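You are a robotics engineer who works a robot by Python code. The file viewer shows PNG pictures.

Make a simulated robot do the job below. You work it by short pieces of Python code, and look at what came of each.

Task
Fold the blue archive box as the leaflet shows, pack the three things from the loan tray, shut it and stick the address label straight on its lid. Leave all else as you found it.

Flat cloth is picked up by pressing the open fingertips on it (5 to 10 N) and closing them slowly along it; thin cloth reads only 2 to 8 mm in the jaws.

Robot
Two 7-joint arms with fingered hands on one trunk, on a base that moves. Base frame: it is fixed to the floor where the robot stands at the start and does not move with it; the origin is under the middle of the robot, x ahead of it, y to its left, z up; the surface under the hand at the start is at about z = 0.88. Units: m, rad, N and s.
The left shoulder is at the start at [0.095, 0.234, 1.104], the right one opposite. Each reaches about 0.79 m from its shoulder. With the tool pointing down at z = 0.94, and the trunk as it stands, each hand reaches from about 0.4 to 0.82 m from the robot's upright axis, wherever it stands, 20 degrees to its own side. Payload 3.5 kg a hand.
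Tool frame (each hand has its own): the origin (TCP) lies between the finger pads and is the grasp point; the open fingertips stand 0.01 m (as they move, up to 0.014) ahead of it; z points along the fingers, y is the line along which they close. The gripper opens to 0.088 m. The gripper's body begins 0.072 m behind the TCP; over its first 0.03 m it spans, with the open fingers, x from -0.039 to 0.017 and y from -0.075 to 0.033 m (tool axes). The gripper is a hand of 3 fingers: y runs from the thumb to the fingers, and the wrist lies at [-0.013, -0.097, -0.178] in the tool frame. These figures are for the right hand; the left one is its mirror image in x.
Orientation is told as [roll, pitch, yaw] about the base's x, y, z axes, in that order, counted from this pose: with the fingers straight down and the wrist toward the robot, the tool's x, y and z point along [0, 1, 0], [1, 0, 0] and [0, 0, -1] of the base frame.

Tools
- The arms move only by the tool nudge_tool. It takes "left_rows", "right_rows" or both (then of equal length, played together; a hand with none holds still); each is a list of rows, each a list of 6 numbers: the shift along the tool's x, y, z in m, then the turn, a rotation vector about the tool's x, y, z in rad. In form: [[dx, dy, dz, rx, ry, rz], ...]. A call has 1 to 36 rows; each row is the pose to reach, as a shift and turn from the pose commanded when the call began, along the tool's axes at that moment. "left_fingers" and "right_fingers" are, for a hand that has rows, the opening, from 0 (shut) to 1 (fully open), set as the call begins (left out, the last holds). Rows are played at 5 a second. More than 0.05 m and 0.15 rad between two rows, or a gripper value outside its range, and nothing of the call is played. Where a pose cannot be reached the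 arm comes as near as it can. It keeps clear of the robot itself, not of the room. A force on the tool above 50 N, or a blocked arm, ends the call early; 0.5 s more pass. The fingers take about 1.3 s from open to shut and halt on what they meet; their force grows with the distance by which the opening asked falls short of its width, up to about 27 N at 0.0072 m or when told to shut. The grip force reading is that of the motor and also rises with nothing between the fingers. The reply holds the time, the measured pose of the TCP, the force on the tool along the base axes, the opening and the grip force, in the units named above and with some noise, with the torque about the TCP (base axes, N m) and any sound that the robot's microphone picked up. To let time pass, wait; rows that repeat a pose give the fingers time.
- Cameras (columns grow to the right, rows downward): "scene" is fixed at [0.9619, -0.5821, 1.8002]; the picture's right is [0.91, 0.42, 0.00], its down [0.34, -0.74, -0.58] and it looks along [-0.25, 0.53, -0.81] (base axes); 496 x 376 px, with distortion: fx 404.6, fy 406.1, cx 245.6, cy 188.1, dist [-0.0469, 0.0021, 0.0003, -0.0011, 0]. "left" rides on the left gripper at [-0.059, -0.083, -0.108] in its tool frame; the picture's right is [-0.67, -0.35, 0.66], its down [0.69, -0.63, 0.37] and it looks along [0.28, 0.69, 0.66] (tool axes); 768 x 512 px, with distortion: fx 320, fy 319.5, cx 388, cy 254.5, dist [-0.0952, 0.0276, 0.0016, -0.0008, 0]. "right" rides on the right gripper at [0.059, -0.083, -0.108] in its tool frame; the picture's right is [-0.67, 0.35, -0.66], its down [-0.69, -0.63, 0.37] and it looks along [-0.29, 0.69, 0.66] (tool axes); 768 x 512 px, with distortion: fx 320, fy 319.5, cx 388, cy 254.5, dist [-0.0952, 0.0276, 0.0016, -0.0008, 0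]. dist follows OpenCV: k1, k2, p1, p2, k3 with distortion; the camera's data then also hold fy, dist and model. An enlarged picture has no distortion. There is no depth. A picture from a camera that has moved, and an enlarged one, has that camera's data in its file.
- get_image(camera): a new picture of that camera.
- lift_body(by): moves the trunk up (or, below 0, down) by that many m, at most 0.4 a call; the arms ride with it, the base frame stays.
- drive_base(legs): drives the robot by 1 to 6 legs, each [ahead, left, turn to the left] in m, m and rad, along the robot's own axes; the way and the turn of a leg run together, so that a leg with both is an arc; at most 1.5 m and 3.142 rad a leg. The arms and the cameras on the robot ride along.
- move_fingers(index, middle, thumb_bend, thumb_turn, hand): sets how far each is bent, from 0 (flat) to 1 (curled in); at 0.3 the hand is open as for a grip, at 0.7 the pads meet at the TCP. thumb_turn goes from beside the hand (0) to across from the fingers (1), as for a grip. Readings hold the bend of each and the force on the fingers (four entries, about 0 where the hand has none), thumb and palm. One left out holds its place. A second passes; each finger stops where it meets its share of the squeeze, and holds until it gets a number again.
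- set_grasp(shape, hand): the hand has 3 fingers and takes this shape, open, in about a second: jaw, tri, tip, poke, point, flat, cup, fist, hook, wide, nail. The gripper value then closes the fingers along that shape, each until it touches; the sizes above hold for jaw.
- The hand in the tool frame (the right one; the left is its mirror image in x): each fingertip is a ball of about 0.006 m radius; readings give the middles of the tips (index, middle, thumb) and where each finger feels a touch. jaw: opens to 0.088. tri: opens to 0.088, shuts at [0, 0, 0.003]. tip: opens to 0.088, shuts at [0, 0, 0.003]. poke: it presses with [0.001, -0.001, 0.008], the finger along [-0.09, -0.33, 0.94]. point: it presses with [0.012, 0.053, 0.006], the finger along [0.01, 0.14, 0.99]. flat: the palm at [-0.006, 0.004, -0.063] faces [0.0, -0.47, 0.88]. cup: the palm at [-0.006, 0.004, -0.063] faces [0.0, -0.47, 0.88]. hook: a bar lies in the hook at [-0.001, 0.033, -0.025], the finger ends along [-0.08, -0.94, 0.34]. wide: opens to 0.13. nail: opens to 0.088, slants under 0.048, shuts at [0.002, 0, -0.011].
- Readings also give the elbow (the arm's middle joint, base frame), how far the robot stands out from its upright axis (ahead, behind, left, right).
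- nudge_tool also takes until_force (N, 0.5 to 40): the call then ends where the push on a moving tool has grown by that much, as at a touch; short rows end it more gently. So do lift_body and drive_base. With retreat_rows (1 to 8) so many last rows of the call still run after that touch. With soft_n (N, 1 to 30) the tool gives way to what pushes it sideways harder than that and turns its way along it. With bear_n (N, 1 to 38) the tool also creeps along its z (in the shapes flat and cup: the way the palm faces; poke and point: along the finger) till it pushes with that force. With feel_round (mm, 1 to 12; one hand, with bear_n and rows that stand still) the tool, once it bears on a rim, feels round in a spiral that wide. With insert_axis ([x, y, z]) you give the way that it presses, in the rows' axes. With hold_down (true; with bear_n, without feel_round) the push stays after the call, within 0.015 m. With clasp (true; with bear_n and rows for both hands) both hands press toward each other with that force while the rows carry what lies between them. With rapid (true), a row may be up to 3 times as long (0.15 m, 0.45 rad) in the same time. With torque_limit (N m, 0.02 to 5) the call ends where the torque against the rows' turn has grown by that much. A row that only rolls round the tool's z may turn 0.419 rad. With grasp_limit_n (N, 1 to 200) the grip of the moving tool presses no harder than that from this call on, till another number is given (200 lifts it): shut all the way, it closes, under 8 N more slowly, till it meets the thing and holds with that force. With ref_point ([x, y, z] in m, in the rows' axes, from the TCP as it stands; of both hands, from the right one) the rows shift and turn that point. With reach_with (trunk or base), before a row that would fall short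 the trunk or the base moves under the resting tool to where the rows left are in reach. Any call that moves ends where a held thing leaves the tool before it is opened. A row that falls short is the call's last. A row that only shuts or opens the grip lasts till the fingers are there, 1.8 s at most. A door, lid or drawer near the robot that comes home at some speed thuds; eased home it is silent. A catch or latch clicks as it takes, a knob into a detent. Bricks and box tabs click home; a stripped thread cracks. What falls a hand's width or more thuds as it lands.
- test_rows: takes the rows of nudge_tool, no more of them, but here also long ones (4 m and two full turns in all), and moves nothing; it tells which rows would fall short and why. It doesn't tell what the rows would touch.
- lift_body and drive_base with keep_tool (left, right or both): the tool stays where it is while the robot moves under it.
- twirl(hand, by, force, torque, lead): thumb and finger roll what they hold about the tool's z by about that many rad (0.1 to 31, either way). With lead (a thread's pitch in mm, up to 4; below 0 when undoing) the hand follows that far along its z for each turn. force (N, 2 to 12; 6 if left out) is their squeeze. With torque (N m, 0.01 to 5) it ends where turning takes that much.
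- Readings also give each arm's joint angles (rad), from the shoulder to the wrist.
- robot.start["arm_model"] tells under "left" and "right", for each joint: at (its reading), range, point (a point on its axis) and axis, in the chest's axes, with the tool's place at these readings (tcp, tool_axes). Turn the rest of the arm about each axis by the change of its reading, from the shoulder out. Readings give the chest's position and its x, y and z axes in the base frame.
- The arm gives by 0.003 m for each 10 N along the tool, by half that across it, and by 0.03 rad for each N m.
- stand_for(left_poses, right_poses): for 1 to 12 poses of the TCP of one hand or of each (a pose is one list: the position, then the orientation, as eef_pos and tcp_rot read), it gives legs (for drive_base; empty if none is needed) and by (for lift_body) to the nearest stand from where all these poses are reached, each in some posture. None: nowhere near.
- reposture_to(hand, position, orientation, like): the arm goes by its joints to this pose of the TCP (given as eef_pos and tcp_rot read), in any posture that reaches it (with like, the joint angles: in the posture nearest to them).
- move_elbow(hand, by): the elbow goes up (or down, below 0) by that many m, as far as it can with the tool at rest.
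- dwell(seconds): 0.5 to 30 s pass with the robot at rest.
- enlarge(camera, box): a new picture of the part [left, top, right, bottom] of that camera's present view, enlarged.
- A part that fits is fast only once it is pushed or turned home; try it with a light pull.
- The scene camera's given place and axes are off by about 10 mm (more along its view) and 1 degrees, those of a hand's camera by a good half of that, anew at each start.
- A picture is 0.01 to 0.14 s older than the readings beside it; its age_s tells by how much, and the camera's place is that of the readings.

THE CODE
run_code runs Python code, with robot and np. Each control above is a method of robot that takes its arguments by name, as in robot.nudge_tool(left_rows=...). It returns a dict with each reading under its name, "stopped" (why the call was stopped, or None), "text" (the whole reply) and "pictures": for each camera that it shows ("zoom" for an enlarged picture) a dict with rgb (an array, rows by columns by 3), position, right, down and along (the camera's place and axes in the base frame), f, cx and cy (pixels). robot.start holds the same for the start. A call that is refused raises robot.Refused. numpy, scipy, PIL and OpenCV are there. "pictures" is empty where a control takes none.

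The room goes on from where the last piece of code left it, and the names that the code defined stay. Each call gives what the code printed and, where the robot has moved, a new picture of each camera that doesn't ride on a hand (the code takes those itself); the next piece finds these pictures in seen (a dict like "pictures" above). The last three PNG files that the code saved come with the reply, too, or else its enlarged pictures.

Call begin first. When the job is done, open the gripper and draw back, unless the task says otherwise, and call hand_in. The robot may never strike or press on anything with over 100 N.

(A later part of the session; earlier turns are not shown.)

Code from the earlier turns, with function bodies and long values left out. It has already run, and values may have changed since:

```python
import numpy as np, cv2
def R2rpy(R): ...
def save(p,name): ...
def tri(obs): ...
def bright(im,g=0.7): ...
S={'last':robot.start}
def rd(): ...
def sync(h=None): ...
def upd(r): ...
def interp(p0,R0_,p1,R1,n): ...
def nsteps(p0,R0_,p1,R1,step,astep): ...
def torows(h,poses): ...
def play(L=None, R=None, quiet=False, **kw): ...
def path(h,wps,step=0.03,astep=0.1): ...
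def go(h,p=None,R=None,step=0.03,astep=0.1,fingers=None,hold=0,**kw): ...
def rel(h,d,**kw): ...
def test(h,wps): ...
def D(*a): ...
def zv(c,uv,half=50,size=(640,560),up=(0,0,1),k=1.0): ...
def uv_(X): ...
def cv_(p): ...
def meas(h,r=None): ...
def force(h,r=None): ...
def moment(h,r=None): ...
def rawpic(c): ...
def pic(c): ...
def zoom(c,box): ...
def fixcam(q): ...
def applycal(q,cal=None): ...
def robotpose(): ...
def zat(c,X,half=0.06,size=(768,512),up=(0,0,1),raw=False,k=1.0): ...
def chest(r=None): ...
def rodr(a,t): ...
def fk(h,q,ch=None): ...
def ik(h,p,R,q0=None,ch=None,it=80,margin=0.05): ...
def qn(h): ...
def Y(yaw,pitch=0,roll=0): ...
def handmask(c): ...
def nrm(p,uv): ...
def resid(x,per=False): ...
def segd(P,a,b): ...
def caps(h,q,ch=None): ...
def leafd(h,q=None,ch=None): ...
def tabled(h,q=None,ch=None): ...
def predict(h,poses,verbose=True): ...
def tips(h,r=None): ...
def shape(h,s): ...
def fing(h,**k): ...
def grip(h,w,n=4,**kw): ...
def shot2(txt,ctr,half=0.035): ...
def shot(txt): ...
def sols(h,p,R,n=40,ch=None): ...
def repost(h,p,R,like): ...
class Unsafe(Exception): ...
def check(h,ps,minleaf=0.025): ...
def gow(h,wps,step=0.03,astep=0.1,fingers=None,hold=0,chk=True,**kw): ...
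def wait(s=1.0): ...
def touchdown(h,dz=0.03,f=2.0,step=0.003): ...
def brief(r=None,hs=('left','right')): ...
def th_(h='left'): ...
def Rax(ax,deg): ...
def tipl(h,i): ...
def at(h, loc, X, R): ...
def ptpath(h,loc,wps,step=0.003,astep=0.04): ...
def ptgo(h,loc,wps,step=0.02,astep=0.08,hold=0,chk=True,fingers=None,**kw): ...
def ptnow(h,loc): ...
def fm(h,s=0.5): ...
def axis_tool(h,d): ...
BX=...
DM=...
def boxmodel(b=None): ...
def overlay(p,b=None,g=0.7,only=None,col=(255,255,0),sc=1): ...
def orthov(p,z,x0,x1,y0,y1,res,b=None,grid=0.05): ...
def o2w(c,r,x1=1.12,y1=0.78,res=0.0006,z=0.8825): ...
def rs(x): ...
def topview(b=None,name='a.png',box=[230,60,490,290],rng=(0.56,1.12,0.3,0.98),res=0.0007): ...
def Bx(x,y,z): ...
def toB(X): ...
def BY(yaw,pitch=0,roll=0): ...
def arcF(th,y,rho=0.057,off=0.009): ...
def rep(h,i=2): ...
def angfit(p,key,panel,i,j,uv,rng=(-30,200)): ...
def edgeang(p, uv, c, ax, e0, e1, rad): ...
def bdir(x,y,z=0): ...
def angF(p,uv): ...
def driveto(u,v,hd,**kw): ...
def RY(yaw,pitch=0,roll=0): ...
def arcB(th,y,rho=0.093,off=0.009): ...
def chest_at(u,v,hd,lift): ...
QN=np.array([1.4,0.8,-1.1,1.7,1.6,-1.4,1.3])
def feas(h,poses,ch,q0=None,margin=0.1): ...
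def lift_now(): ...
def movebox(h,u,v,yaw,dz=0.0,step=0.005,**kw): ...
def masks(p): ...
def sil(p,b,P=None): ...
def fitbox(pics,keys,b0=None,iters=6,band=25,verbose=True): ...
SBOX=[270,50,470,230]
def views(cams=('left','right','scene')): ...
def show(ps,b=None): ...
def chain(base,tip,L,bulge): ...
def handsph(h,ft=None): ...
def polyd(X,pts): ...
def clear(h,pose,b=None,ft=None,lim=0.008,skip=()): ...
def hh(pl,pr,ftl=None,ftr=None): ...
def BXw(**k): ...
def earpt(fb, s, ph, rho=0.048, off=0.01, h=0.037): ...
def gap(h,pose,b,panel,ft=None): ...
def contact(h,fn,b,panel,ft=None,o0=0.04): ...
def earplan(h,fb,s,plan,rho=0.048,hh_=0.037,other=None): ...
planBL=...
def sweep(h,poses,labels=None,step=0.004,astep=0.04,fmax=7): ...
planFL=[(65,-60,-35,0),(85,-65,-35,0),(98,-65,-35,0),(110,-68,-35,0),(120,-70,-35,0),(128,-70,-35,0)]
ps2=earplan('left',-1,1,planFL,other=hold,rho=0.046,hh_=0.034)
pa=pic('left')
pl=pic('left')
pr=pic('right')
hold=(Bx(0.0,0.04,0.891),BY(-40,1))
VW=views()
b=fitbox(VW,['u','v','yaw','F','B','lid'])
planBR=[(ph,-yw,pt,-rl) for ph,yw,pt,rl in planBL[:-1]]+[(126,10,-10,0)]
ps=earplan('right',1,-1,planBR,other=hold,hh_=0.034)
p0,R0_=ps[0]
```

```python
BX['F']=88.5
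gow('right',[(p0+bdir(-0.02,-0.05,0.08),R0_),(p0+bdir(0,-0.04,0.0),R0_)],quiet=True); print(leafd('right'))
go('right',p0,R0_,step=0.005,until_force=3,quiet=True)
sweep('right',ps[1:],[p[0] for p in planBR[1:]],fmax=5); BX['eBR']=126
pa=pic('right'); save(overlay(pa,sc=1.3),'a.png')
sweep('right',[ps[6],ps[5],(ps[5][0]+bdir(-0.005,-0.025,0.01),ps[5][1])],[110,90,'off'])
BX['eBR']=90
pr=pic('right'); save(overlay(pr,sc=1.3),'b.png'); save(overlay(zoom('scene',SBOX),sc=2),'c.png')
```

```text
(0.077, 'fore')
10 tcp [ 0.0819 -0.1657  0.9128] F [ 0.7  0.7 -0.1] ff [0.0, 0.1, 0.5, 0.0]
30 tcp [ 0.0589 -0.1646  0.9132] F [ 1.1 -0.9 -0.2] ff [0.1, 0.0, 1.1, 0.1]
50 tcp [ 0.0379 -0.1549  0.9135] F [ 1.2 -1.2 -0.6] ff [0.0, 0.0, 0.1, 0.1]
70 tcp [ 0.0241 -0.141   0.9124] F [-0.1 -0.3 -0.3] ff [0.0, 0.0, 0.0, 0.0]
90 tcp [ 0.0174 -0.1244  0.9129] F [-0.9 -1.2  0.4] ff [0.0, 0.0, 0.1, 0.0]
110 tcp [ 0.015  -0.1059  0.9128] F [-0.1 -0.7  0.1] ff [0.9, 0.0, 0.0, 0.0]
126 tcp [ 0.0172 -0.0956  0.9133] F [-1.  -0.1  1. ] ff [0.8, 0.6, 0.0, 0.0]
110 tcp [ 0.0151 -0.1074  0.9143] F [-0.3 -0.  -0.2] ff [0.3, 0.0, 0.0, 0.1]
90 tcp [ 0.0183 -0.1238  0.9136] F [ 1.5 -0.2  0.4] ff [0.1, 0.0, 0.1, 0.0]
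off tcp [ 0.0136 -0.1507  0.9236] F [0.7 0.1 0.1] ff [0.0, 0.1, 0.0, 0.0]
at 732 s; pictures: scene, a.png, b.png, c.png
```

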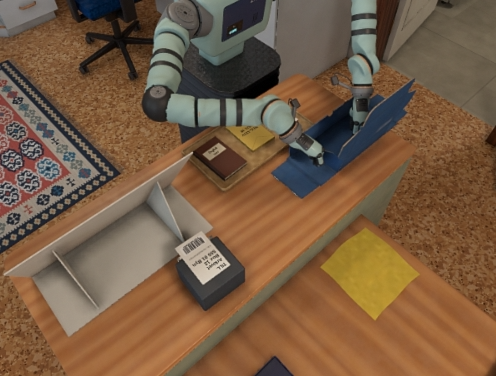

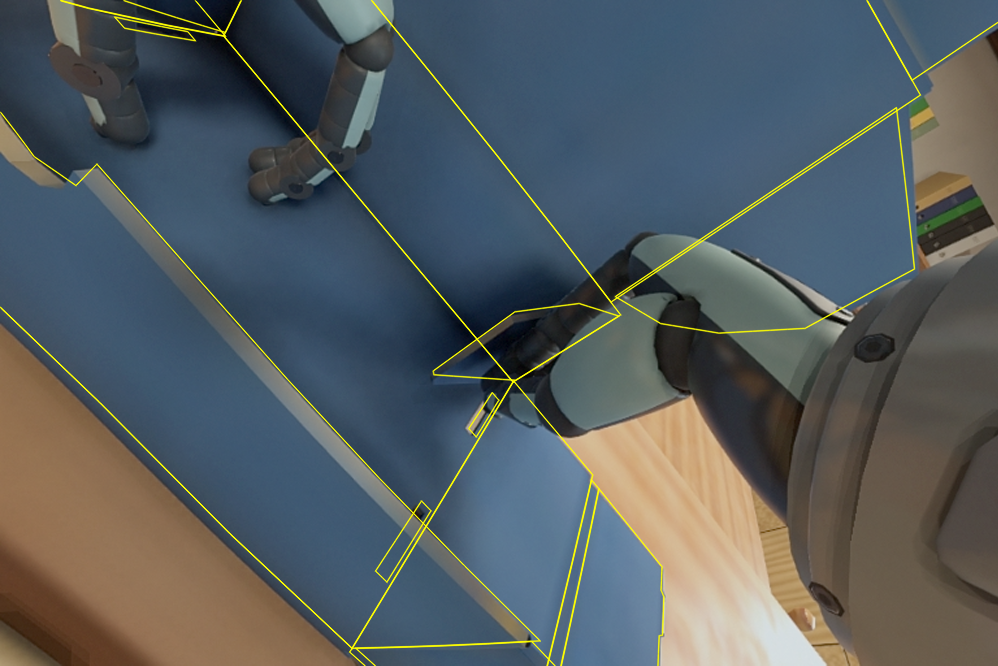

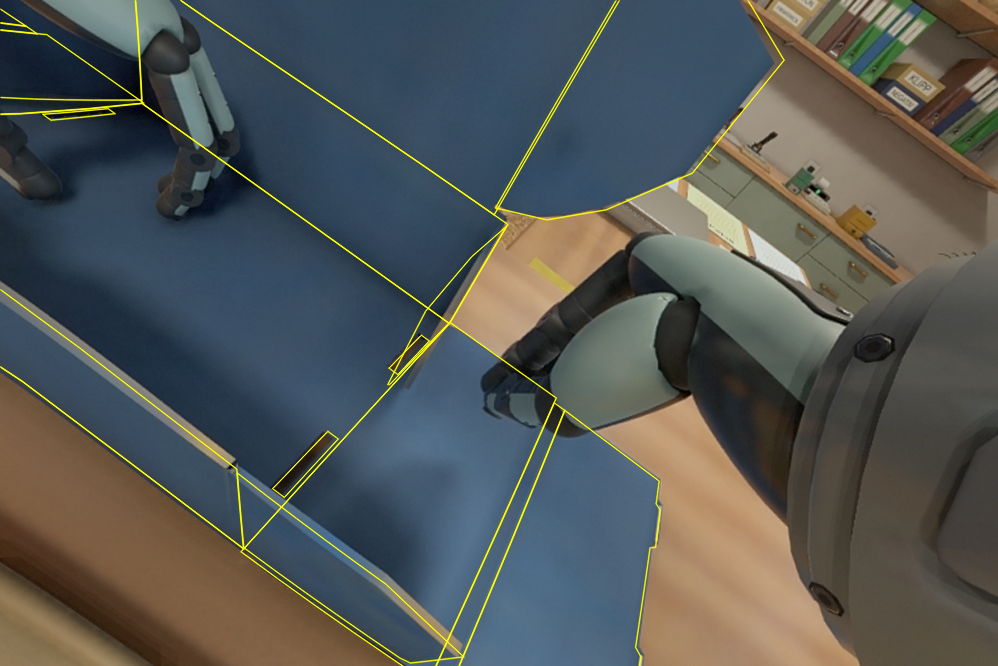

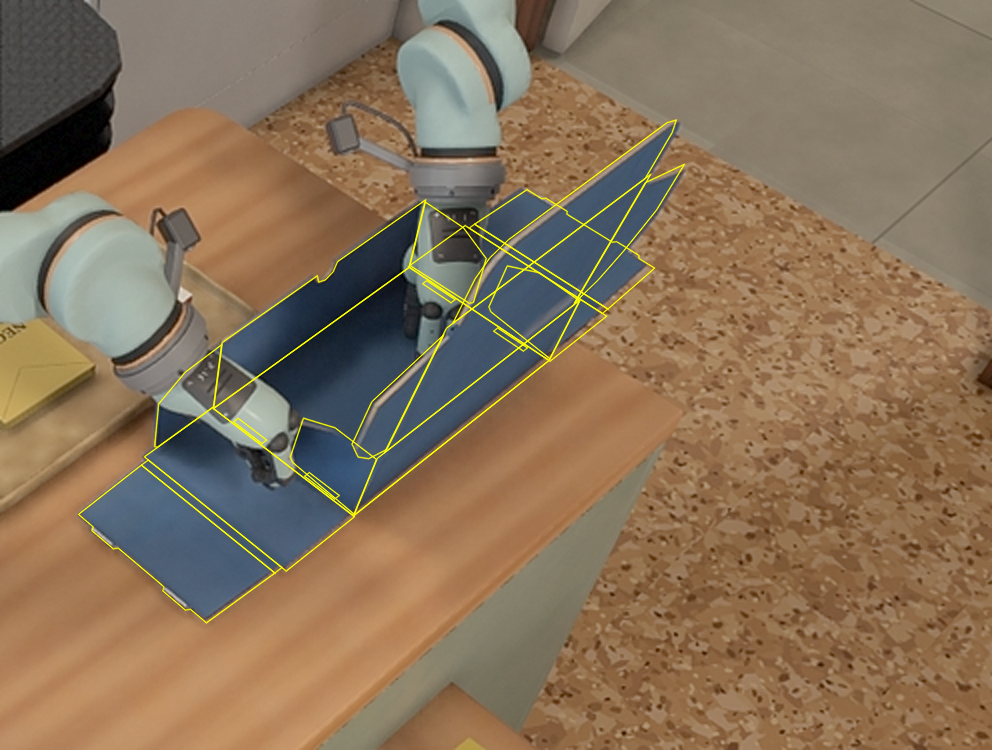

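```python
px=earplan('right',1,-1,[(134,10,-12,3)],other=hold,hh_=0.034)
sweep('right',[ps[5],ps[6],ps[7],px[0],ps[6],ps[5],(ps[5][0]+bdir(-0.005,-0.025,0.01),ps[5][1])],[90,110,126,134,110,90,'off'],fmax=5)
BX['eBR']=90
planFR=[(-12,15,-38,0),(10,15,-38,0),(25,22,-38,0),(40,32,-38,0),(55,45,-38,0),(70,55,-38,0),(85,65,-36,0),(100,68,-35,0),(115,70,-35,0),(130,70,-35,0)]
ps=[]
for k,pl_ in enumerate(planFR): ps+=earplan('right',-1,-1,[pl_],other=hold,rho=0.047,hh_=0.027+0.001*k)
p0,R0_=ps[0]
wp=[(Bx(0.0,-0.215,0.95),None),(p0+bdir(-0.005,-0.06,0.03),R0_),(p0+bdir(-0.005,-0.01,0.01),R0_),(p0,R0_)]
predict('right',path('right',wp+ps)); print(test('right',wp[1:]+ps)[:200])
for P_ in ps[::3]:
    q,e=ik('right',P_[0],P_[1]); print(tabled('right',q), fk('right',q)[2][3].round(2))
```

```text
134 0.013 idx1 {} (68, 'cam', 'cam')
90 tcp [ 0.0188 -0.1239  0.9128] F [-0.2 -0.5  0.2] ff [0.0, 0.0, 0.0, 0.0]
110 tcp [ 0.017  -0.1069  0.9134] F [ 0.1 -0.1  0.2] ff [0.3, 0.1, 0.0, 0.0]
126 tcp [ 0.0166 -0.0949  0.9137] F [-1.  -0.5  0. ] ff [0.7, 0.0, 0.1, 0.0]
134 tcp [ 0.0219 -0.0875  0.9128] F [ 0.1 -1.8 -0.3] ff [0.0, 1.3, 0.1, 0.0]
110 tcp [ 0.0161 -0.1059  0.9134] F [-0.3  0.1 -0.8] ff [0.3, 0.0, 0.0, 0.0]
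90 tcp [ 0.0191 -0.1243  0.9143] F [-0.5  0.1  0.4] ff [0.1, 0.1, 0.0, 0.0]
off tcp [ 0.0139 -0.1485  0.9228] F [ 1.  -0.   0.4] ff [0.1, 0.0, 0.1, 0.0]
-12 0.018 mid1 {} (179, 'cam', 'idx0')
10 0.014 mid1 {} (183, 'idx0', 'idx2')
25 0.013 mid1 {} (176, 'idx0', 'idx2')
40 0.012 idx2 {} (167, 'idx0', 'idx2')
55 0.012 idx2 {} (156, 'idx0', 'idx2')
70 0.012 idx2 {} (145, 'idx0', 'idx2')
85 0.012 idx2 {} (132, 'idx0', 'idx2')
100 0.011 idx2 {} (119, 'idx0', 'mid1')
115 0.011 idx2 {} (106, 'idx0', 'mid1')
130 0.011 idx2 {} (96, 'idx0', 'mid1')
  pred right leaf (0.066, 'fore') table (0.043, 'cam') err 0.0003 q [ 1.23  1.14 -1.3   1.61 -0.35  0.51  1.41]
every row is in reach
right fingertips at the last pose, as now bent (base frame): [[0.818, 0.239, 0.913], [0.826, 0.232, 0.913], [0.818, 0.233, 0.912]]
(0.041, 'cam') [0.31 0.14 1.03]
(0.044, 'cam') [0.31 0.14 1.04]
(0.051, 'cam') [0.35 0.18 1.01]
(0.056, 'cam') [0.37 0.2  1.01]
at 744 s; pictures: scene
```

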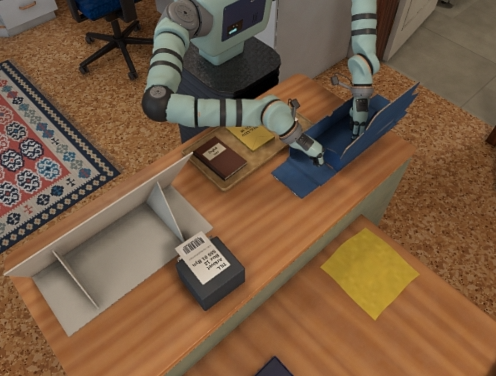

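```python
gow('right',wp[:3],step=0.015,astep=0.07,quiet=True); print(leafd('right'),tabled('right'),S['last']['right_joint angles'])
go('right',p0,R0_,step=0.005,quiet=True)
sweep('right',ps[1:],[p[0] for p in planFR[1:]],fmax=4.5); BX['eFR']=126
print(leafd('right'),tabled('right'),S['last']['right_joint angles'])
pa=pic('right'); save(overlay(pa,sc=1.3),'a.png')
sweep('right',[ps[8],ps[6],(ps[6][0]+bdir(0,-0.035,0.03),ps[6][1])],[115,85,'off'])
go('right',Bx(-0.03,-0.20,1.01),BY(35,5),quiet=True); BX['eFR']=90
pr=pic('right'); save(overlay(pr,sc=1.3),'b.png'); save(overlay(pic('left'),sc=1.3),'c.png')
```

```text
(0.139, 'fore') (0.046, 'cam') [0.588, 1.227, -0.845, 2.389, 0.073, -1.136, 1.773]
10 tcp [-0.0755 -0.1595  0.9065] F [-0.3 -0.8 -0.1] ff [0.1, 0.5, 0.0, 0.1]
25 tcp [-0.0626 -0.1601  0.9078] F [-1.1 -1.  -0.9] ff [0.1, 0.9, 0.0, 0.1]
40 tcp [-0.0485 -0.1569  0.9089] F [-0.7 -0.4  0.1] ff [0.0, 0.8, 0.0, 0.0]
55 tcp [-0.039  -0.1486  0.9091] F [-0.7 -0.3  0.4] ff [0.0, 0.9, 0.1, 0.0]
70 tcp [-0.0294 -0.1386  0.9099] F [-0.6 -0.4 -1.6] ff [0.0, 0.7, 0.2, 0.0]
85 tcp [-0.0213 -0.1277  0.911 ] F [-0.1  0.1 -1.2] ff [0.0, 0.6, 0.0, 0.1]
100 tcp [-0.0209 -0.1148  0.9116] F [ 0.4 -0.5 -0.2] ff [0.1, 0.0, 0.0, 0.0]
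115 tcp [-0.0209 -0.1036  0.9125] F [-0.2 -1.1 -0.4] ff [0.0, 0.0, 0.1, 0.0]
130 tcp [-0.0254 -0.0902  0.9146] F [ 0.7 -1.5 -0.3] ff [0.4, 0.0, 0.1, 0.0]
(0.069, 'fore') (0.049, 'cam') [1.189, 1.131, -1.255, 1.604, -0.387, 0.518, 1.41]
115 tcp [-0.0214 -0.1015  0.9116] F [ 0.4 -0.   0.5] ff [0.0, 0.0, 0.0, 0.0]
85 tcp [-0.0222 -0.1267  0.9118] F [-0.2  0.  -0.1] ff [0.1, 0.0, 0.0, 0.1]
off tcp [-0.0243 -0.1629  0.9419] F [-0.4  0.6 -1. ] ff [0.1, 0.0, 0.0, 0.0]
at 773 s; pictures: scene, a.png, b.png, c.png
```

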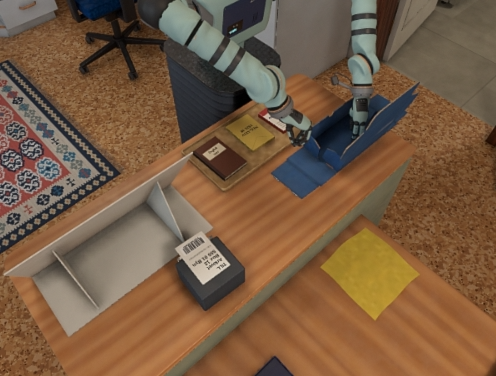

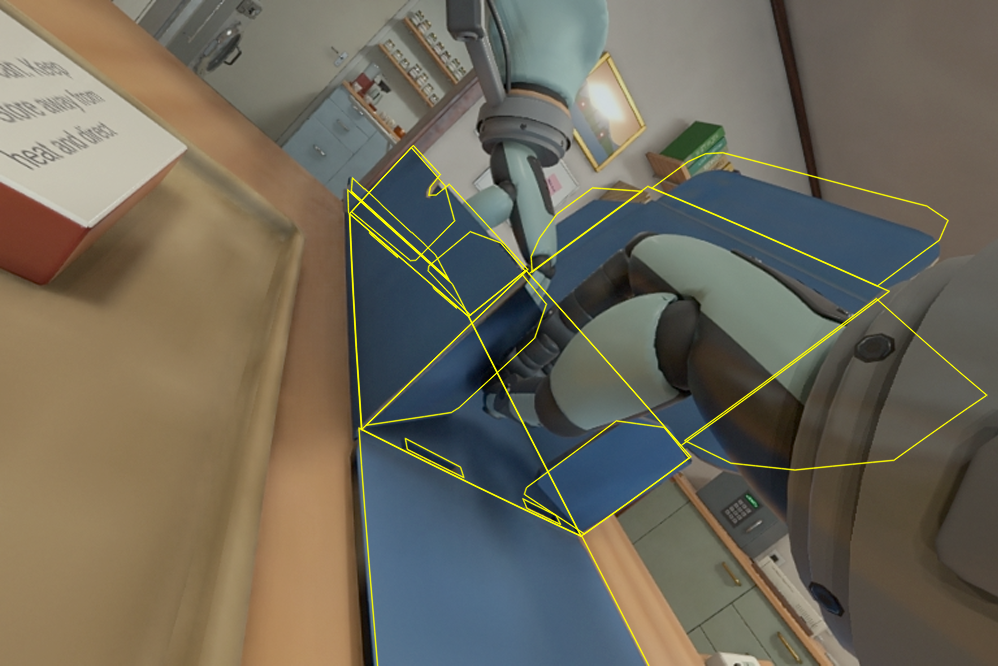

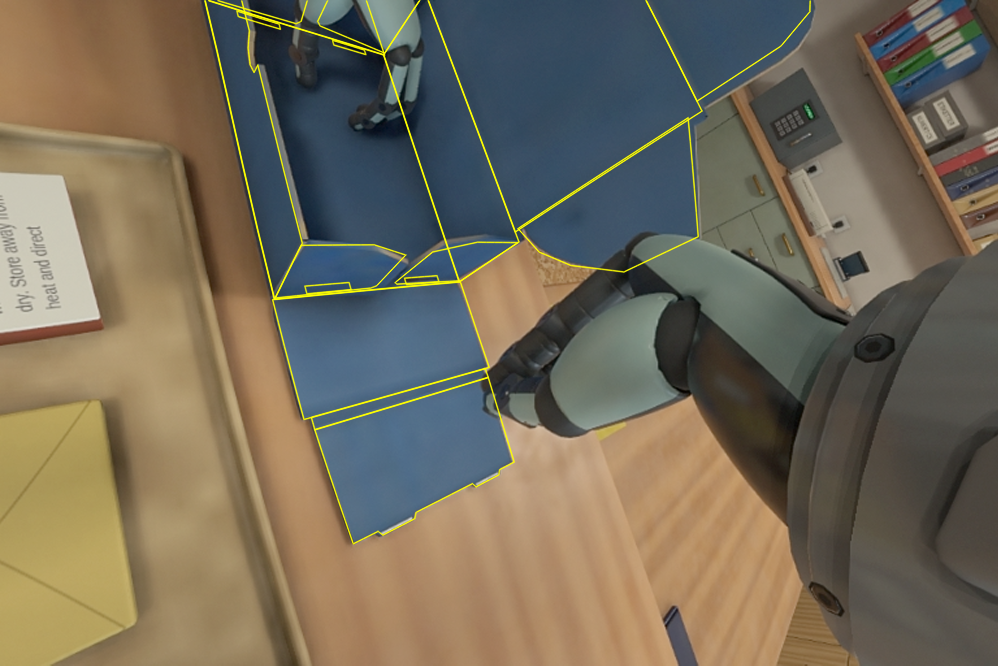

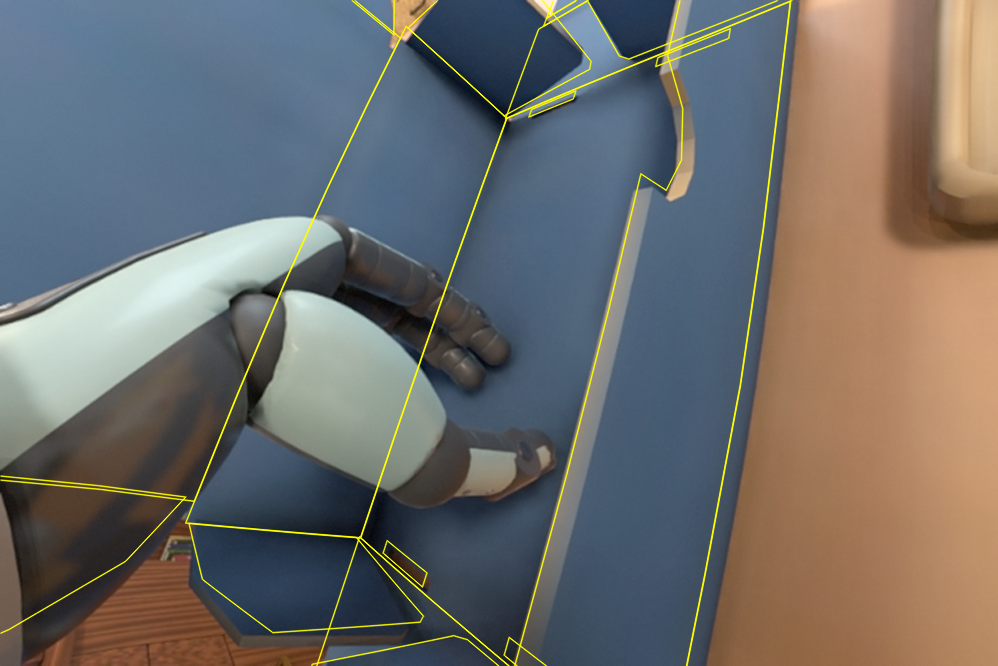

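```python
print(S['last']['right_joint angles'],S['last']['left_joint angles'])
BX.update(B=84,lid=-1.5,eBR=91)
sync('left'); rel('left',[0,0,0.10],step=0.015,quiet=True)
go('left',Bx(-0.10,0.25,1.03),BY(-30,0),quiet=True); grip('left',1.0,n=6,quiet=True)
print(S['last']['left_fingertips'])
def sidept(s,y,h,x=0.0): return Bx(x,s*y,0.883+h)
fm_=np.array([0.001,0.0497,0.0025])
for yw in (-90,-75,-60,-45):
    w=[at('left',fm_,sidept(1,0.29,0.03),BY(yw,-60)),at('left',fm_,sidept(1,0.28,-0.02),BY(yw,-82)),at('left',fm_,sidept(1,0.233,-0.012),BY(yw,-82)),at('left',fm_,sidept(1,0.18,0.10),BY(yw,-60)),at('left',fm_,sidept(1,0.10,0.12),BY(yw,-45)),at('left',fm_,sidept(1,0.058,0.08),BY(yw,-21)),at('left',fm_,sidept(1,0.12,0.025),BY(yw,20))]
    print(yw,test('left',w)[:230].split('\n')[0])
    e,Q=feas('left',w[::-1],chest(),q0=qn('left'),margin=0.03); print(round(e,4),Q[[0,-2]].round(2))
```

```text
[2.426, 1.155, -2.484, 1.765, -0.967, 0.508, 2.906] [2.231, 0.429, -2.485, 1.471, -0.316, 0.079, 2.868]
Traceback (most recent call last):
  File "code77", line 5, in <module>
    go('left',Bx(-0.10,0.25,1.03),BY(-30,0),quiet=True); grip('left',1.0,n=6,quiet=True)
    ~~^^^^^^^^^^^^^^^^^^^^^^^^^^^^^^^^^^^^^^^^^^^^^^^^^
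Unsafe: left hand would fall short: row 4, 5, 6, 7, 8 (row 4: joint 3, 7 at its end (1 is at the shoulder); short by 0.01 m and 0.017 rad; another posture of the arm reaches the last pose; with reach_with the robot looks for a place from which the rows are in reach)
left fingertips at the last pose, as now bent (base frame): [[0.888, 0.557, 1.024], [0.9, 0.565, 1.024], [0.866, 0.595, 1.026]]
at 775 s; pictures: scene
```

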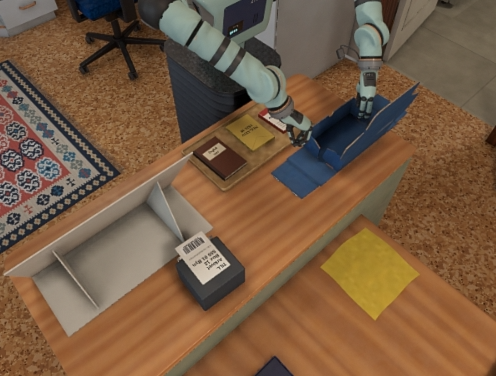

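```python
def best_q(h,p,R,elb_z=None):
    best=None
    for j3 in (-0.7,-1.0,-1.3,-1.6):
        for j7 in (1.5,0.5):
            q0=QN.copy(); q0[2]=j3; q0[6]=j7
            q,e=ik(h,np.array(p,float),R,q0,margin=0.15)
            if e<1e-3 and q[5]<0:
                c=abs(q[2]+1.1)+0.5*max(0,0.9+q[5])+0.3*abs(q[4]-1.5)
                if best is None or c<best[0]: best=(c,q)
    return best[1]
def jpath(h,q1,n=12):
    q0=qn(h); out=[]
    for t in np.linspace(0,1,n):
        q=q0+(q1-q0)*t; p,R,pts,_=fk(h,q); out.append((p,R,q))
    return out
def jcheck(h,q1,lim=0.04):
    o='right' if h=='left' else 'left'
    for p,R,q in jpath(h,q1):
        c=clear(h,(p,R),lim=lim); d=hh((p,R),meas(o)) if h=='left' else hh(meas(o),(p,R))
        print('  ',p.round(3),np.degrees(R2rpy(R)).round(0),leafd(h,q),c,d[0])
brief()
for h,p,R in (('left',[0.56,0.86,1.12],Y(-30,0)),('right',[0.56,0.44,1.12],Y(25,0))):
    q=best_q(h,p,R); print(h,q.round(2)); jcheck(h,q)
```

```text
l p [0.6989 0.6532 0.9871] rpy [ -0.2   1.  -40.5] F [0.  0.  1.1] w 0.0308 ff [0.1, 0.0, 0.0, 0.0] 
  r p [0.6636 0.4145 1.0022] rpy [ 0.1  4.5 34.4] F [ 0.4 -0.1 -0.5] w 0.0 ff [0.1, 0.0, 0.1, 0.0] 
left [ 1.83  1.62 -1.2   2.14  2.12 -1.33  0.87]
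   [0.695 0.654 0.991] [ -0.   1. -40.] (0.497, 'fing') {'lid': ('mid0', 40)} 178
   [0.694 0.63  1.005] [ -7.  -8. -40.] (0.476, 'fing') {} 161
   [0.699 0.62  1.027] [-11. -16. -37.] (0.467, 'fing') {} 154
   [0.707 0.625 1.051] [-15. -21. -31.] (0.474, 'fing') {} 161
   [0.714 0.643 1.072] [-17. -24. -25.] (0.494, 'fing') {'lid': ('mid1', 38), 'T': ('mid1', 38)} 181
   [0.716 0.67  1.087] [-17. -25. -20.] (0.522, 'fing') {'T': ('mid1', 38)} 211
   [0.711 0.702 1.098] [-16. -23. -16.] (0.554, 'fing') {} 244
   [0.697 0.737 1.105] [-14. -20. -14.] (0.586, 'cam') {} 278
   [0.673 0.771 1.109] [-11. -16. -15.] (0.615, 'cam') {} 311
   [0.642 0.803 1.112] [ -7. -11. -18.] (0.641, 'fing') {} 343
   [0.603 0.833 1.116] [ -4.  -6. -23.] (0.665, 'fing') {} 374
   [0.56 0.86 1.12] [ -0.  -0. -30.] (0.687, 'fing') {} 397
right [ 1.7   1.54 -1.    2.16  2.07 -1.48  1.11]
   [0.66  0.416 1.006] [-0.  4. 35.] (0.178, 'fore2') {} 177
   [0.668 0.477 1.03 ] [ 6. -8. 39.] (0.186, 'fore2') {} 137
   [0.678 0.518 1.065] [ 11. -21.  38.] (0.19, 'fore2') {} 102
   [0.691 0.539 1.102] [ 14. -31.  33.] (0.189, 'fore') {} 85
   [0.702 0.542 1.133] [ 18. -37.  25.] (0.187, 'fore') {} 95
   [0.71  0.532 1.154] [ 20. -39.  17.] (0.186, 'fore') {} 115
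   [0.711 0.514 1.162] [ 21. -38.  10.] (0.186, 'fore') {} 134
   [0.702 0.495 1.16 ] [ 18. -34.   6.] (0.188, 'fore') {} 149
   [0.682 0.478 1.15 ] [ 14. -27.   6.] (0.192, 'fore') {} 161
   [0.65  0.463 1.137] [  9. -19.  10.] (0.197, 'fore') {} 177
   [0.608 0.451 1.127] [ 4. -9. 16.] (0.204, 'fore') {} 188
   [0.56 0.44 1.12] [-0. -0. 25.] (0.213, 'fore') {} 197
at 775 s; pictures: none, as the robot has not moved
```

```python
def trygo(h,p,R=None,**kw):
    try: return go(h,p,R,quiet=True,**kw)
    except Unsafe as e: print('no:',str(e)[:160]); return None
def fixarm(h,p,R):
    q=best_q(h,p,R); o='right' if h=='left' else 'left'; worst=1e9
    for pp,RR,qq in jpath(h,q):
        c=clear(h,(pp,RR),lim=0.05); d=hh((pp,RR),meas(o)) if h=='left' else hh(meas(o),(pp,RR))
        if c or d[0]<70 or leafd(h,qq)[0]<0.08: raise Unsafe('joint path %s %s %s'%(c,d,leafd(h,qq)))
    return repost(h,p,R,q)
trygo('left',[0.62,0.70,1.07],Y(-50,0))
trygo('right',[0.60,0.42,1.08],Y(40,0))
fixarm('left',[0.56,0.86,1.12],Y(-30,0))
fixarm('right',[0.56,0.44,1.12],Y(25,0))
grip('left',1.0,n=6,quiet=True); grip('right',0.4,n=5,quiet=True)
print(S['last']['left_fingertips'])
def sidept(s,y,h,x=0.0): return Bx(x,s*y,0.883+h)
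fm_=np.array([0.001,0.0497,0.0025])
for yw in (-90,-75,-60,-45):
    w=[at('left',fm_,sidept(1,0.29,0.03),BY(yw,-60)),at('left',fm_,sidept(1,0.28,-0.02),BY(yw,-82)),at('left',fm_,sidept(1,0.233,-0.012),BY(yw,-82)),at('left',fm_,sidept(1,0.18,0.10),BY(yw,-60)),at('left',fm_,sidept(1,0.10,0.12),BY(yw,-45)),at('left',fm_,sidept(1,0.058,0.08),BY(yw,-21)),at('left',fm_,sidept(1,0.12,0.025),BY(yw,20))]
    print(yw,test('left',w)[:230].split('\n')[0])
    e,Q=feas('left',w[::-1],chest(),q0=qn('left'),margin=0.03); print(round(e,4),Q[[0,-2]].round(2))
```

```text
l p [0.5618 0.8612 1.1193] rpy [ -0.2  -0.1 -30. ] F [ 0.9  0.2 -0.2] w 0.0307 ff [0.0, 0.1, 0.1, 0.0] 
[1.813, 1.63, -1.18, 2.143, 2.126, -1.332, 0.862]
  r p [0.5603 0.4396 1.1203] rpy [ 0.2 -0.1 24.8] F [ 0.7 -0.3  0.1] w 0.0 ff [0.0, 0.1, 0.0, 0.0] 
[1.733, 1.553, -1.042, 2.175, 2.065, -1.457, 1.112]
[[-0.0049, 0.0489, 0.0022], [0.0087, 0.0507, 0.0026], [0.0004, -0.0506, 0.0013]]
-90 left hand would fall short: row 1, 2, 3, 4 (row 1: joint 5 at its end (1 is at the shoulder); short by 0.03 m and 0.14 rad; another posture of the arm reaches the last pose; with reach_with the robot looks for a place from which t
0.2209 [[ 1.59  0.75 -1.29  1.14  2.3  -1.6  -0.43]
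 [ 0.98  0.55  0.19  0.06  2.82 -2.83 -0.71]]
-75 left hand would fall short: row 2, 3 (row 2: joint 5 at its end (1 is at the shoulder); short by 0.06 m and 0.367 rad; another posture of the arm reaches the last pose; with reach_with the robot looks for a place from which the ro
0.0624 [[ 1.59  0.82 -1.32  1.28  2.2  -1.48 -0.14]
 [ 0.96  0.45  0.74  0.06  2.82 -2.61 -0.99]]
-60 left hand would fall short: row 2 (row 2: joint 5 at its end (1 is at the shoulder); short by 0.013 m and 0.087 rad; another posture of the arm reaches the last pose; with reach_with the robot looks for a place from which the rows
0.0396 [[ 1.6   0.87 -1.35  1.4   2.1  -1.4   0.19]
 [ 0.9   0.43  0.54  0.09  2.83 -2.25 -1.37]]
-45 every row is in reach
0.0003 [[ 1.62  0.89 -1.38  1.49  1.99 -1.37  0.54]
 [ 0.63  0.62 -0.63  0.7  -0.2   1.56  0.21]]
at 790 s; pictures: scene
```

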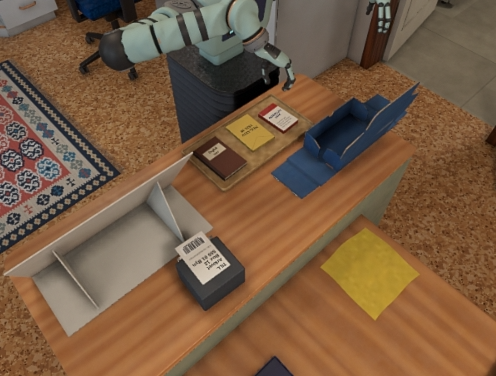

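```python
def flappt(s,L,psi,r=0.053,off=0.009,x=0.0):
    a=np.radians(L); a1=a+np.radians(psi/2); a2=a+np.radians(psi); e=lambda t:np.array([np.cos(t),np.sin(t)])
    q=np.array([0.111,0])+DM['hS']*e(a)+DM['top']*e(a1)+r*e(a2)+off*np.array([np.sin(a2),-np.cos(a2)])
    return Bx(x,s*q[0],0.883+q[1])
def setside(s,L,psi,b=None):
    n='L' if s>0 else 'R'; d=dict(b or BX); d.update({n:L,n+'1':psi/2,n+'2':psi/2}); return d
def hookshape(h):
    shape(h,'nail'); grip(h,0.35,n=8,quiet=True); fing(h,index=1.0); r=wait(1.2); print(r[h+'_fingertips']); return tipl(h,2)
tl=hookshape('left')
VW=views(); b=fitbox(VW,['u','v','yaw','B','lid']); BX.update(b)
hold=(Bx(0.0,-0.045,0.891),BY(40,0))
gow('right',[(Bx(-0.03,-0.06,1.01),hold[1]),(Bx(0,-0.045,0.97),hold[1]),(hold[0]+[0,0,0.014],hold[1])],quiet=True)
touchdown('right'); r=go('right',None,None,hold=4,bear_n=15,hold_down=True)
RH=BY(-70,-12)
planA=[(0,0),(10,10),(25,22),(40,22),(55,22),(70,22),(80,22),(90,22),(90,40),(90,60)]
psA=[at('left',tl,flappt(1,L,ps_,x=-0.0),RH) for L,ps_ in planA]
for (L,ps_),P_ in zip(planA,psA): print(L,ps_,clear('left',P_,setside(1,L,ps_)),hh(P_,hold))
wp=[at('left',tl,sidept(1,0.28,0.08,-0.01),RH),at('left',tl,sidept(1,0.275,-0.02,-0.01),RH),at('left',tl,sidept(1,0.242,-0.016),RH)]
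print(test('left',wp+psA)[:200]); predict('left',path('left',wp+psA))
```

```text
[[-0.0039, -0.0075, -0.0362], [0.0082, -0.0033, -0.0388], [-0.0005, -0.0233, -0.0126]]
{'u': 0.6988, 'v': 0.6138, 'yaw': -0.3, 'B': 80.8, 'lid': -1.1}
  r p [0.6978 0.5697 0.8933] rpy [ 0.1  0.2 40. ] F [ 0.4 -0.1 -0.6] w 0.0342 ff [0.7, 0.1, 0.0, 0.0]  touch [[0.7115, 0.5917, 0.8831], None, None]
  STOPPED: stopped in row 6 (right hand): the force on the tool changed by as much as was asked; the commanded pose now l
  r p [0.6982 0.5696 0.8928] rpy [ 0.1 -0.1 40. ] F [ 1.4 -1.1 15.1] w 0.0359 ff [5.7, 2.0, 7.3, 0.0]  touch [[0.7123, 0.5921, 0.8826], [0.7192, 0.5784, 0.8827], [0.6748, 0.5548, 0.8825]]
0 0 {'L2': ('th2', -4)} (204, 'mid0', 'idx0')
10 10 {'L2': ('th2', 0)} (202, 'mid0', 'idx0')
25 22 {'L2': ('th2', 0)} (190, 'mid0', 'idx0')
40 22 {'L2': ('th2', 0)} (173, 'mid0', 'idx0')
55 22 {'L2': ('th2', 0)} (153, 'mid0', 'palm')
70 22 {'L2': ('th2', 0)} (128, 'mid0', 'palm')
80 22 {'L2': ('th2', 0)} (110, 'mid0', 'palm')
90 22 {'L2': ('th2', 0)} (91, 'mid0', 'palm')
90 40 {'L2': ('th2', 0)} (75, 'mid0', 'palm')
90 60 {'L2': ('th2', 0)} (55, 'mid0', 'palm')
every row is in reach
left fingertips at the last pose, as now bent (base frame): [[0.896, 0.356, 1.034], [0.909, 0.353, 1.024], [0.901, 0.367, 0.994]]
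  pred left leaf (0.49, 'fing') table (0.014, 'hand') err 0.0003 q [ 1.6   0.81 -1.26  1.37  2.2  -0.9  -0.25]
at 802 s; pictures: scene, 918_zoom.png
```

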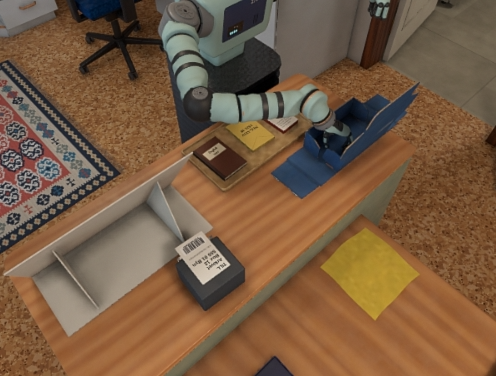

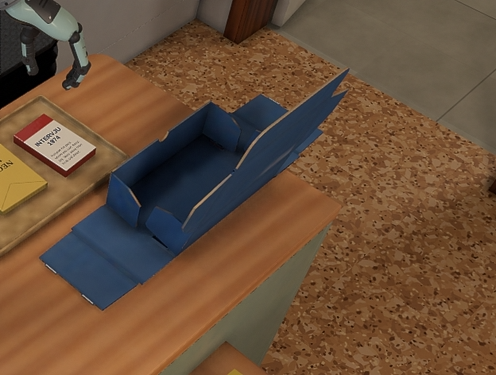

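```python
gow('left',wp[:2],step=0.02,quiet=True)
go('left',*wp[2],step=0.004,until_force=3,quiet=True); print(toB(tips('left')))
sweep('left',psA[:8],planA[:8],step=0.005,fmax=5)
BX.update(setside(1,88,22))
show(views())
```

```text
l p [0.7087 0.8332 0.8606] rpy [ -0.1 -12.1 -70.4] F [-1.3  2.1  0. ] w 0.0272 ff [0.0, 0.5, 2.3, 0.0]  touch [None, [0.7162, 0.8377, 0.879], [0.6947, 0.8687, 0.8762]]
  STOPPED: stopped in row 9 (left hand): the force on the tool changed by as much as was asked; the commanded pose now li
[[-2.000e-04  2.305e-01  9.078e-01]
 [ 1.280e-02  2.330e-01  8.978e-01]
 [-4.000e-04  2.415e-01  8.661e-01]]
  l p [0.7065 0.833  0.8646] rpy [ -0.1 -12.1 -70.4] F [ 0.2  3.6 -0.7] w 0.0273 ff [0.1, 0.0, 3.2, 0.0]  touch [None, None, [0.6944, 0.8685, 0.8799]]
  STOPPED: stopped in row 3 (left hand): the held thing left the tool; the commanded pose is now the measured one
(0, 0) tcp [0.0067 0.2192 0.8646] F [ 0.2  3.6 -0.7] ff [0.1, 0.0, 3.2, 0.0]
Traceback (most recent call last):
  File "code81", line 4, in <module>
    sweep('left',psA[:8],planA[:8],step=0.005,fmax=5)
    ~~~~~^^^^^^^^^^^^^^^^^^^^^^^^^^^^^^^^^^^^^^^^^^^^
  File "code71", line 7, in sweep
    if r['stopped'] or np.linalg.norm(force(h))>fmax: raise Unsafe('sweep aborted')
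                                                      ^^^^^^^^^^^^^^^^^^^^^^^^^^^^^
Unsafe: sweep aborted
at 810 s; pictures: scene
```

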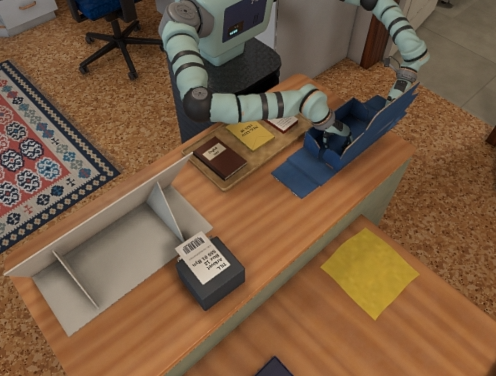

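```python
psA=[at('left',tl,flappt(1,L,ps_,r=0.057),RH) for L,ps_ in planA]
sweep('left',psA[:8],planA[:8],step=0.005,fmax=5)
BX.update(setside(1,88,22))
show(views())
```

```text
(0, 0) tcp [0.0088 0.2218 0.8643] F [-0.4  0.2  0.3] ff [0.0, 0.0, 0.2, 0.0]
(10, 10) tcp [0.0095 0.2201 0.8977] F [-0.8  1.  -1.1] ff [0.1, 0.0, 0.6, 0.1]
(25, 22) tcp [0.0103 0.2019 0.9417] F [-0.6  0.4 -1.2] ff [0.0, 0.0, 0.9, 0.1]
(40, 22) tcp [0.0077 0.1802 0.9711] F [ 0.7  1.2 -0.2] ff [0.1, 0.0, 0.9, 0.1]
(55, 22) tcp [0.0088 0.1512 0.9913] F [-0.1  0.3 -1.8] ff [0.0, 0.1, 0.8, 0.0]
(70, 22) tcp [0.0088 0.1183 1.0045] F [0.6 1.4 0.3] ff [0.0, 0.0, 0.7, 0.0]
(80, 22) tcp [0.01   0.0959 1.0079] F [1.4 0.6 0.1] ff [0.1, 0.0, 0.6, 0.1]
(90, 22) tcp [0.0098 0.0727 1.0081] F [0.6 1.1 0.1] ff [0.0, 0.0, 1.1, 0.0]
at 826 s; pictures: scene, a.png, b.png, c.png
```

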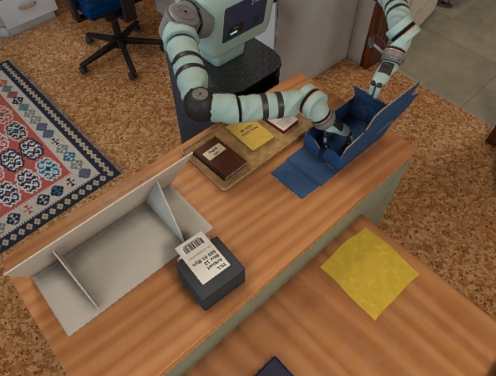

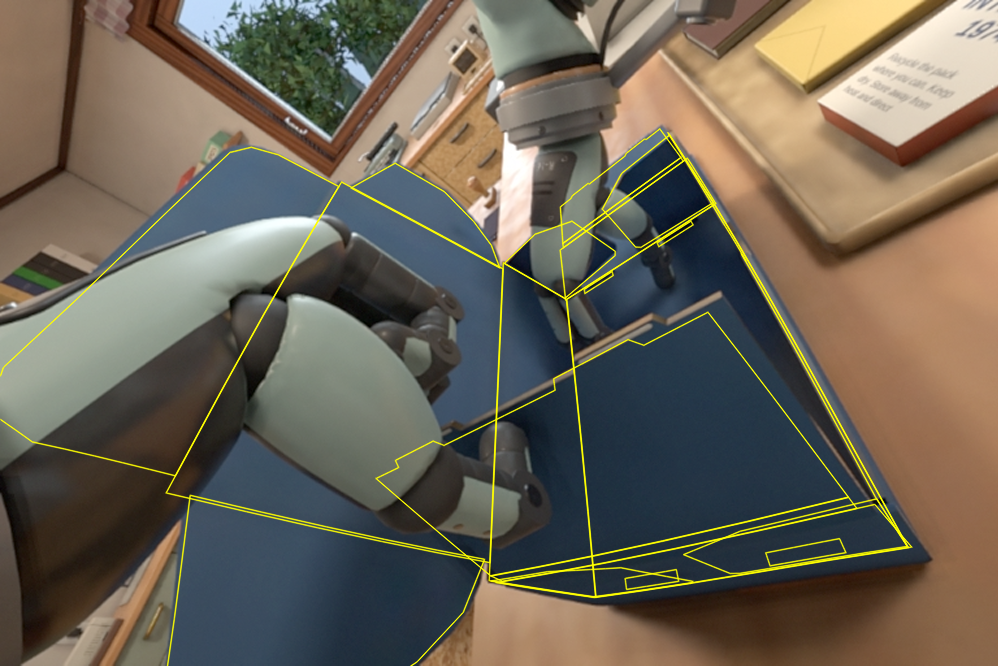

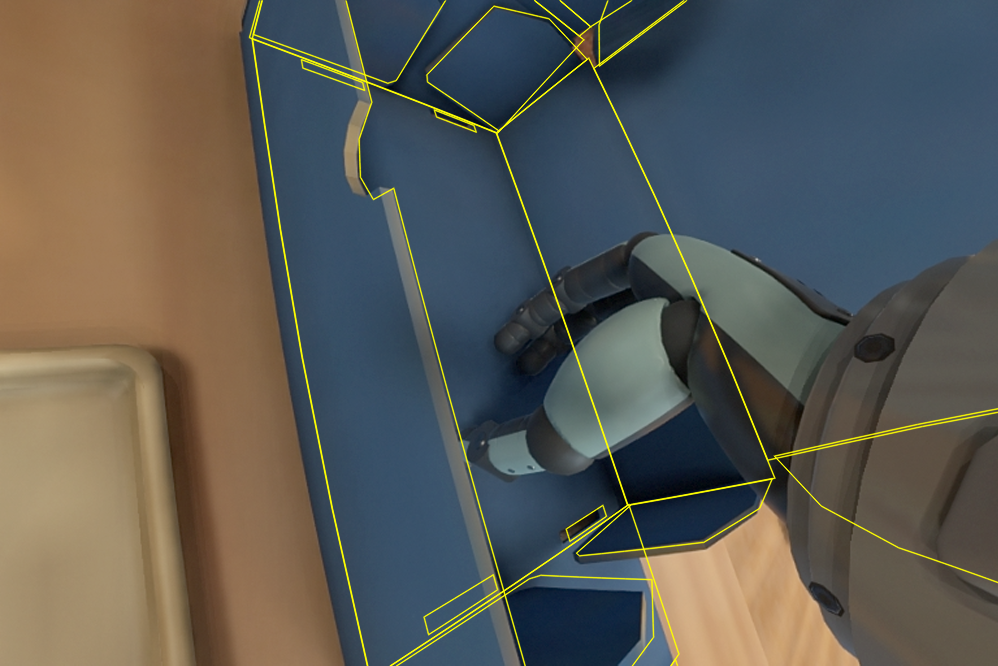

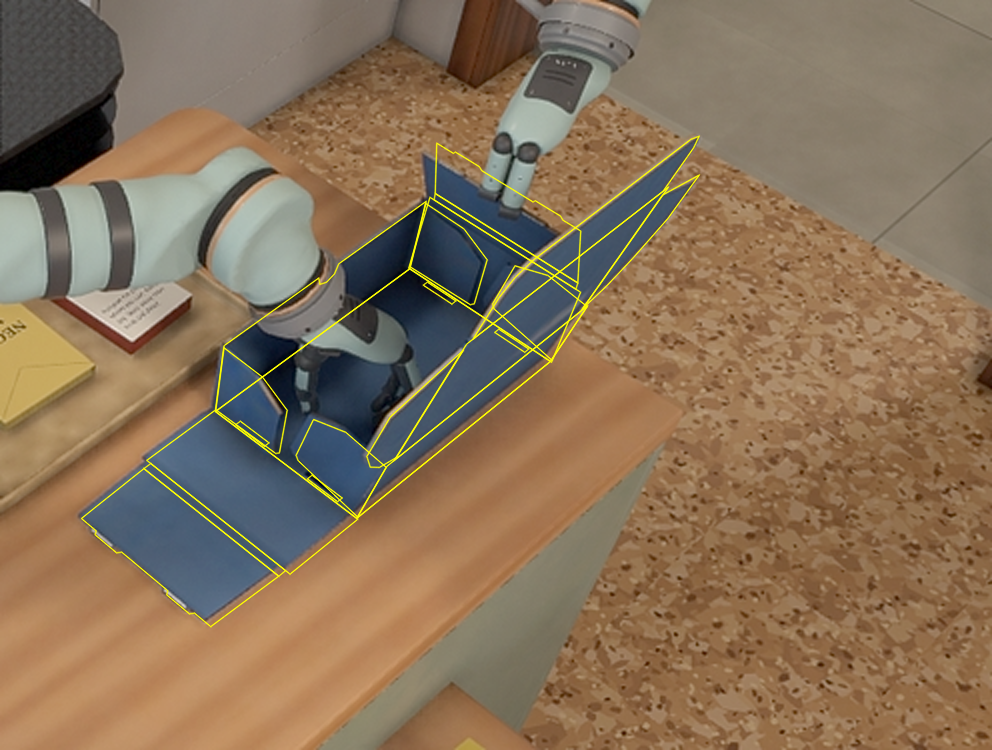

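```python
BX['u']=0.6972
pl2=[(90,38,-8),(90,55,-2),(90,70,4)]
ps=[at('left',tl,flappt(1,L,p_,r=0.055),BY(-70,pt)) for L,p_,pt in pl2]
for (L,p_,pt),P_ in zip(pl2,ps): print(L,p_,clear('left',P_,setside(1,L,p_)),hh(P_,meas('right')))
sweep('left',ps,pl2,step=0.004,fmax=6)
BX.update(setside(1,90,70))
save(overlay(zoom('scene',SBOX),sc=2),'a.png')
back=[at('left',tl,flappt(1,L,p_,r=0.056),BY(-70,pt)) for L,p_,pt in [(85,45,-4),(72,30,-10),(58,20,-12),(45,10,-12)]]
sweep('left',back,step=0.008,fmax=6)
go('left',Bx(-0.04,0.27,1.05),BY(-60,-5),quiet=True)
VW=views(); BX.update(setside(1,60,15)); b=fitbox(VW,['L','L1','L2','B']); BX.update(b)
save(overlay(VW[0],sc=1.3),'b.png'); save(overlay(VW[2],sc=2),'c.png')
```

```text
90 38 {'L2': ('th2', -1)} (71, 'mid0', 'palm')
90 55 {'L2': ('th2', -1)} (49, 'mid0', 'palm')
90 70 {'L2': ('th2', -1)} (30, 'mid0', 'palm')
(90, 38, -8) tcp [0.0097 0.0583 0.9981] F [0.3 2.3 0.8] ff [0.1, 0.0, 1.8, 0.0]
(90, 55, -2) tcp [0.0089 0.0447 0.9851] F [0.5 0.9 0.6] ff [0.0, 0.0, 1.7, 0.1]
(90, 70, 4) tcp [0.0086 0.0371 0.9708] F [0.2 0.9 0.4] ff [0.0, 0.0, 1.4, 0.0]
0 tcp [0.0101 0.0632 0.9967] F [ 0.5 -0.2 -1.2] ff [0.2, 0.0, 0.4, 0.0]
  l p [0.7075 0.6775 0.9959] rpy [  0.2  -4.1 -70.3] F [ 0.4  0.6 -0.1] w 0.0265 ff [0.0, 0.1, 0.4, 0.0]  touch [None, None, [0.6965, 0.6943, 0.9999]]
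  STOPPED: stopped in row 2 (right hand): the held thing left the tool; the commanded pose is now the measured one
1 tcp [0.01   0.0637 0.9959] F [ 0.4  0.6 -0.1] ff [0.0, 0.1, 0.4, 0.0]
Traceback (most recent call last):
  File "code83", line 10, in <module>
    sweep('left',back,step=0.008,fmax=6)
    ~~~~~^^^^^^^^^^^^^^^^^^^^^^^^^^^^^^^
  File "code71", line 7, in sweep
    if r['stopped'] or np.linalg.norm(force(h))>fmax: raise Unsafe('sweep aborted')
                                                      ^^^^^^^^^^^^^^^^^^^^^^^^^^^^^
Unsafe: sweep aborted
at 833 s; pictures: scene, a.png
```

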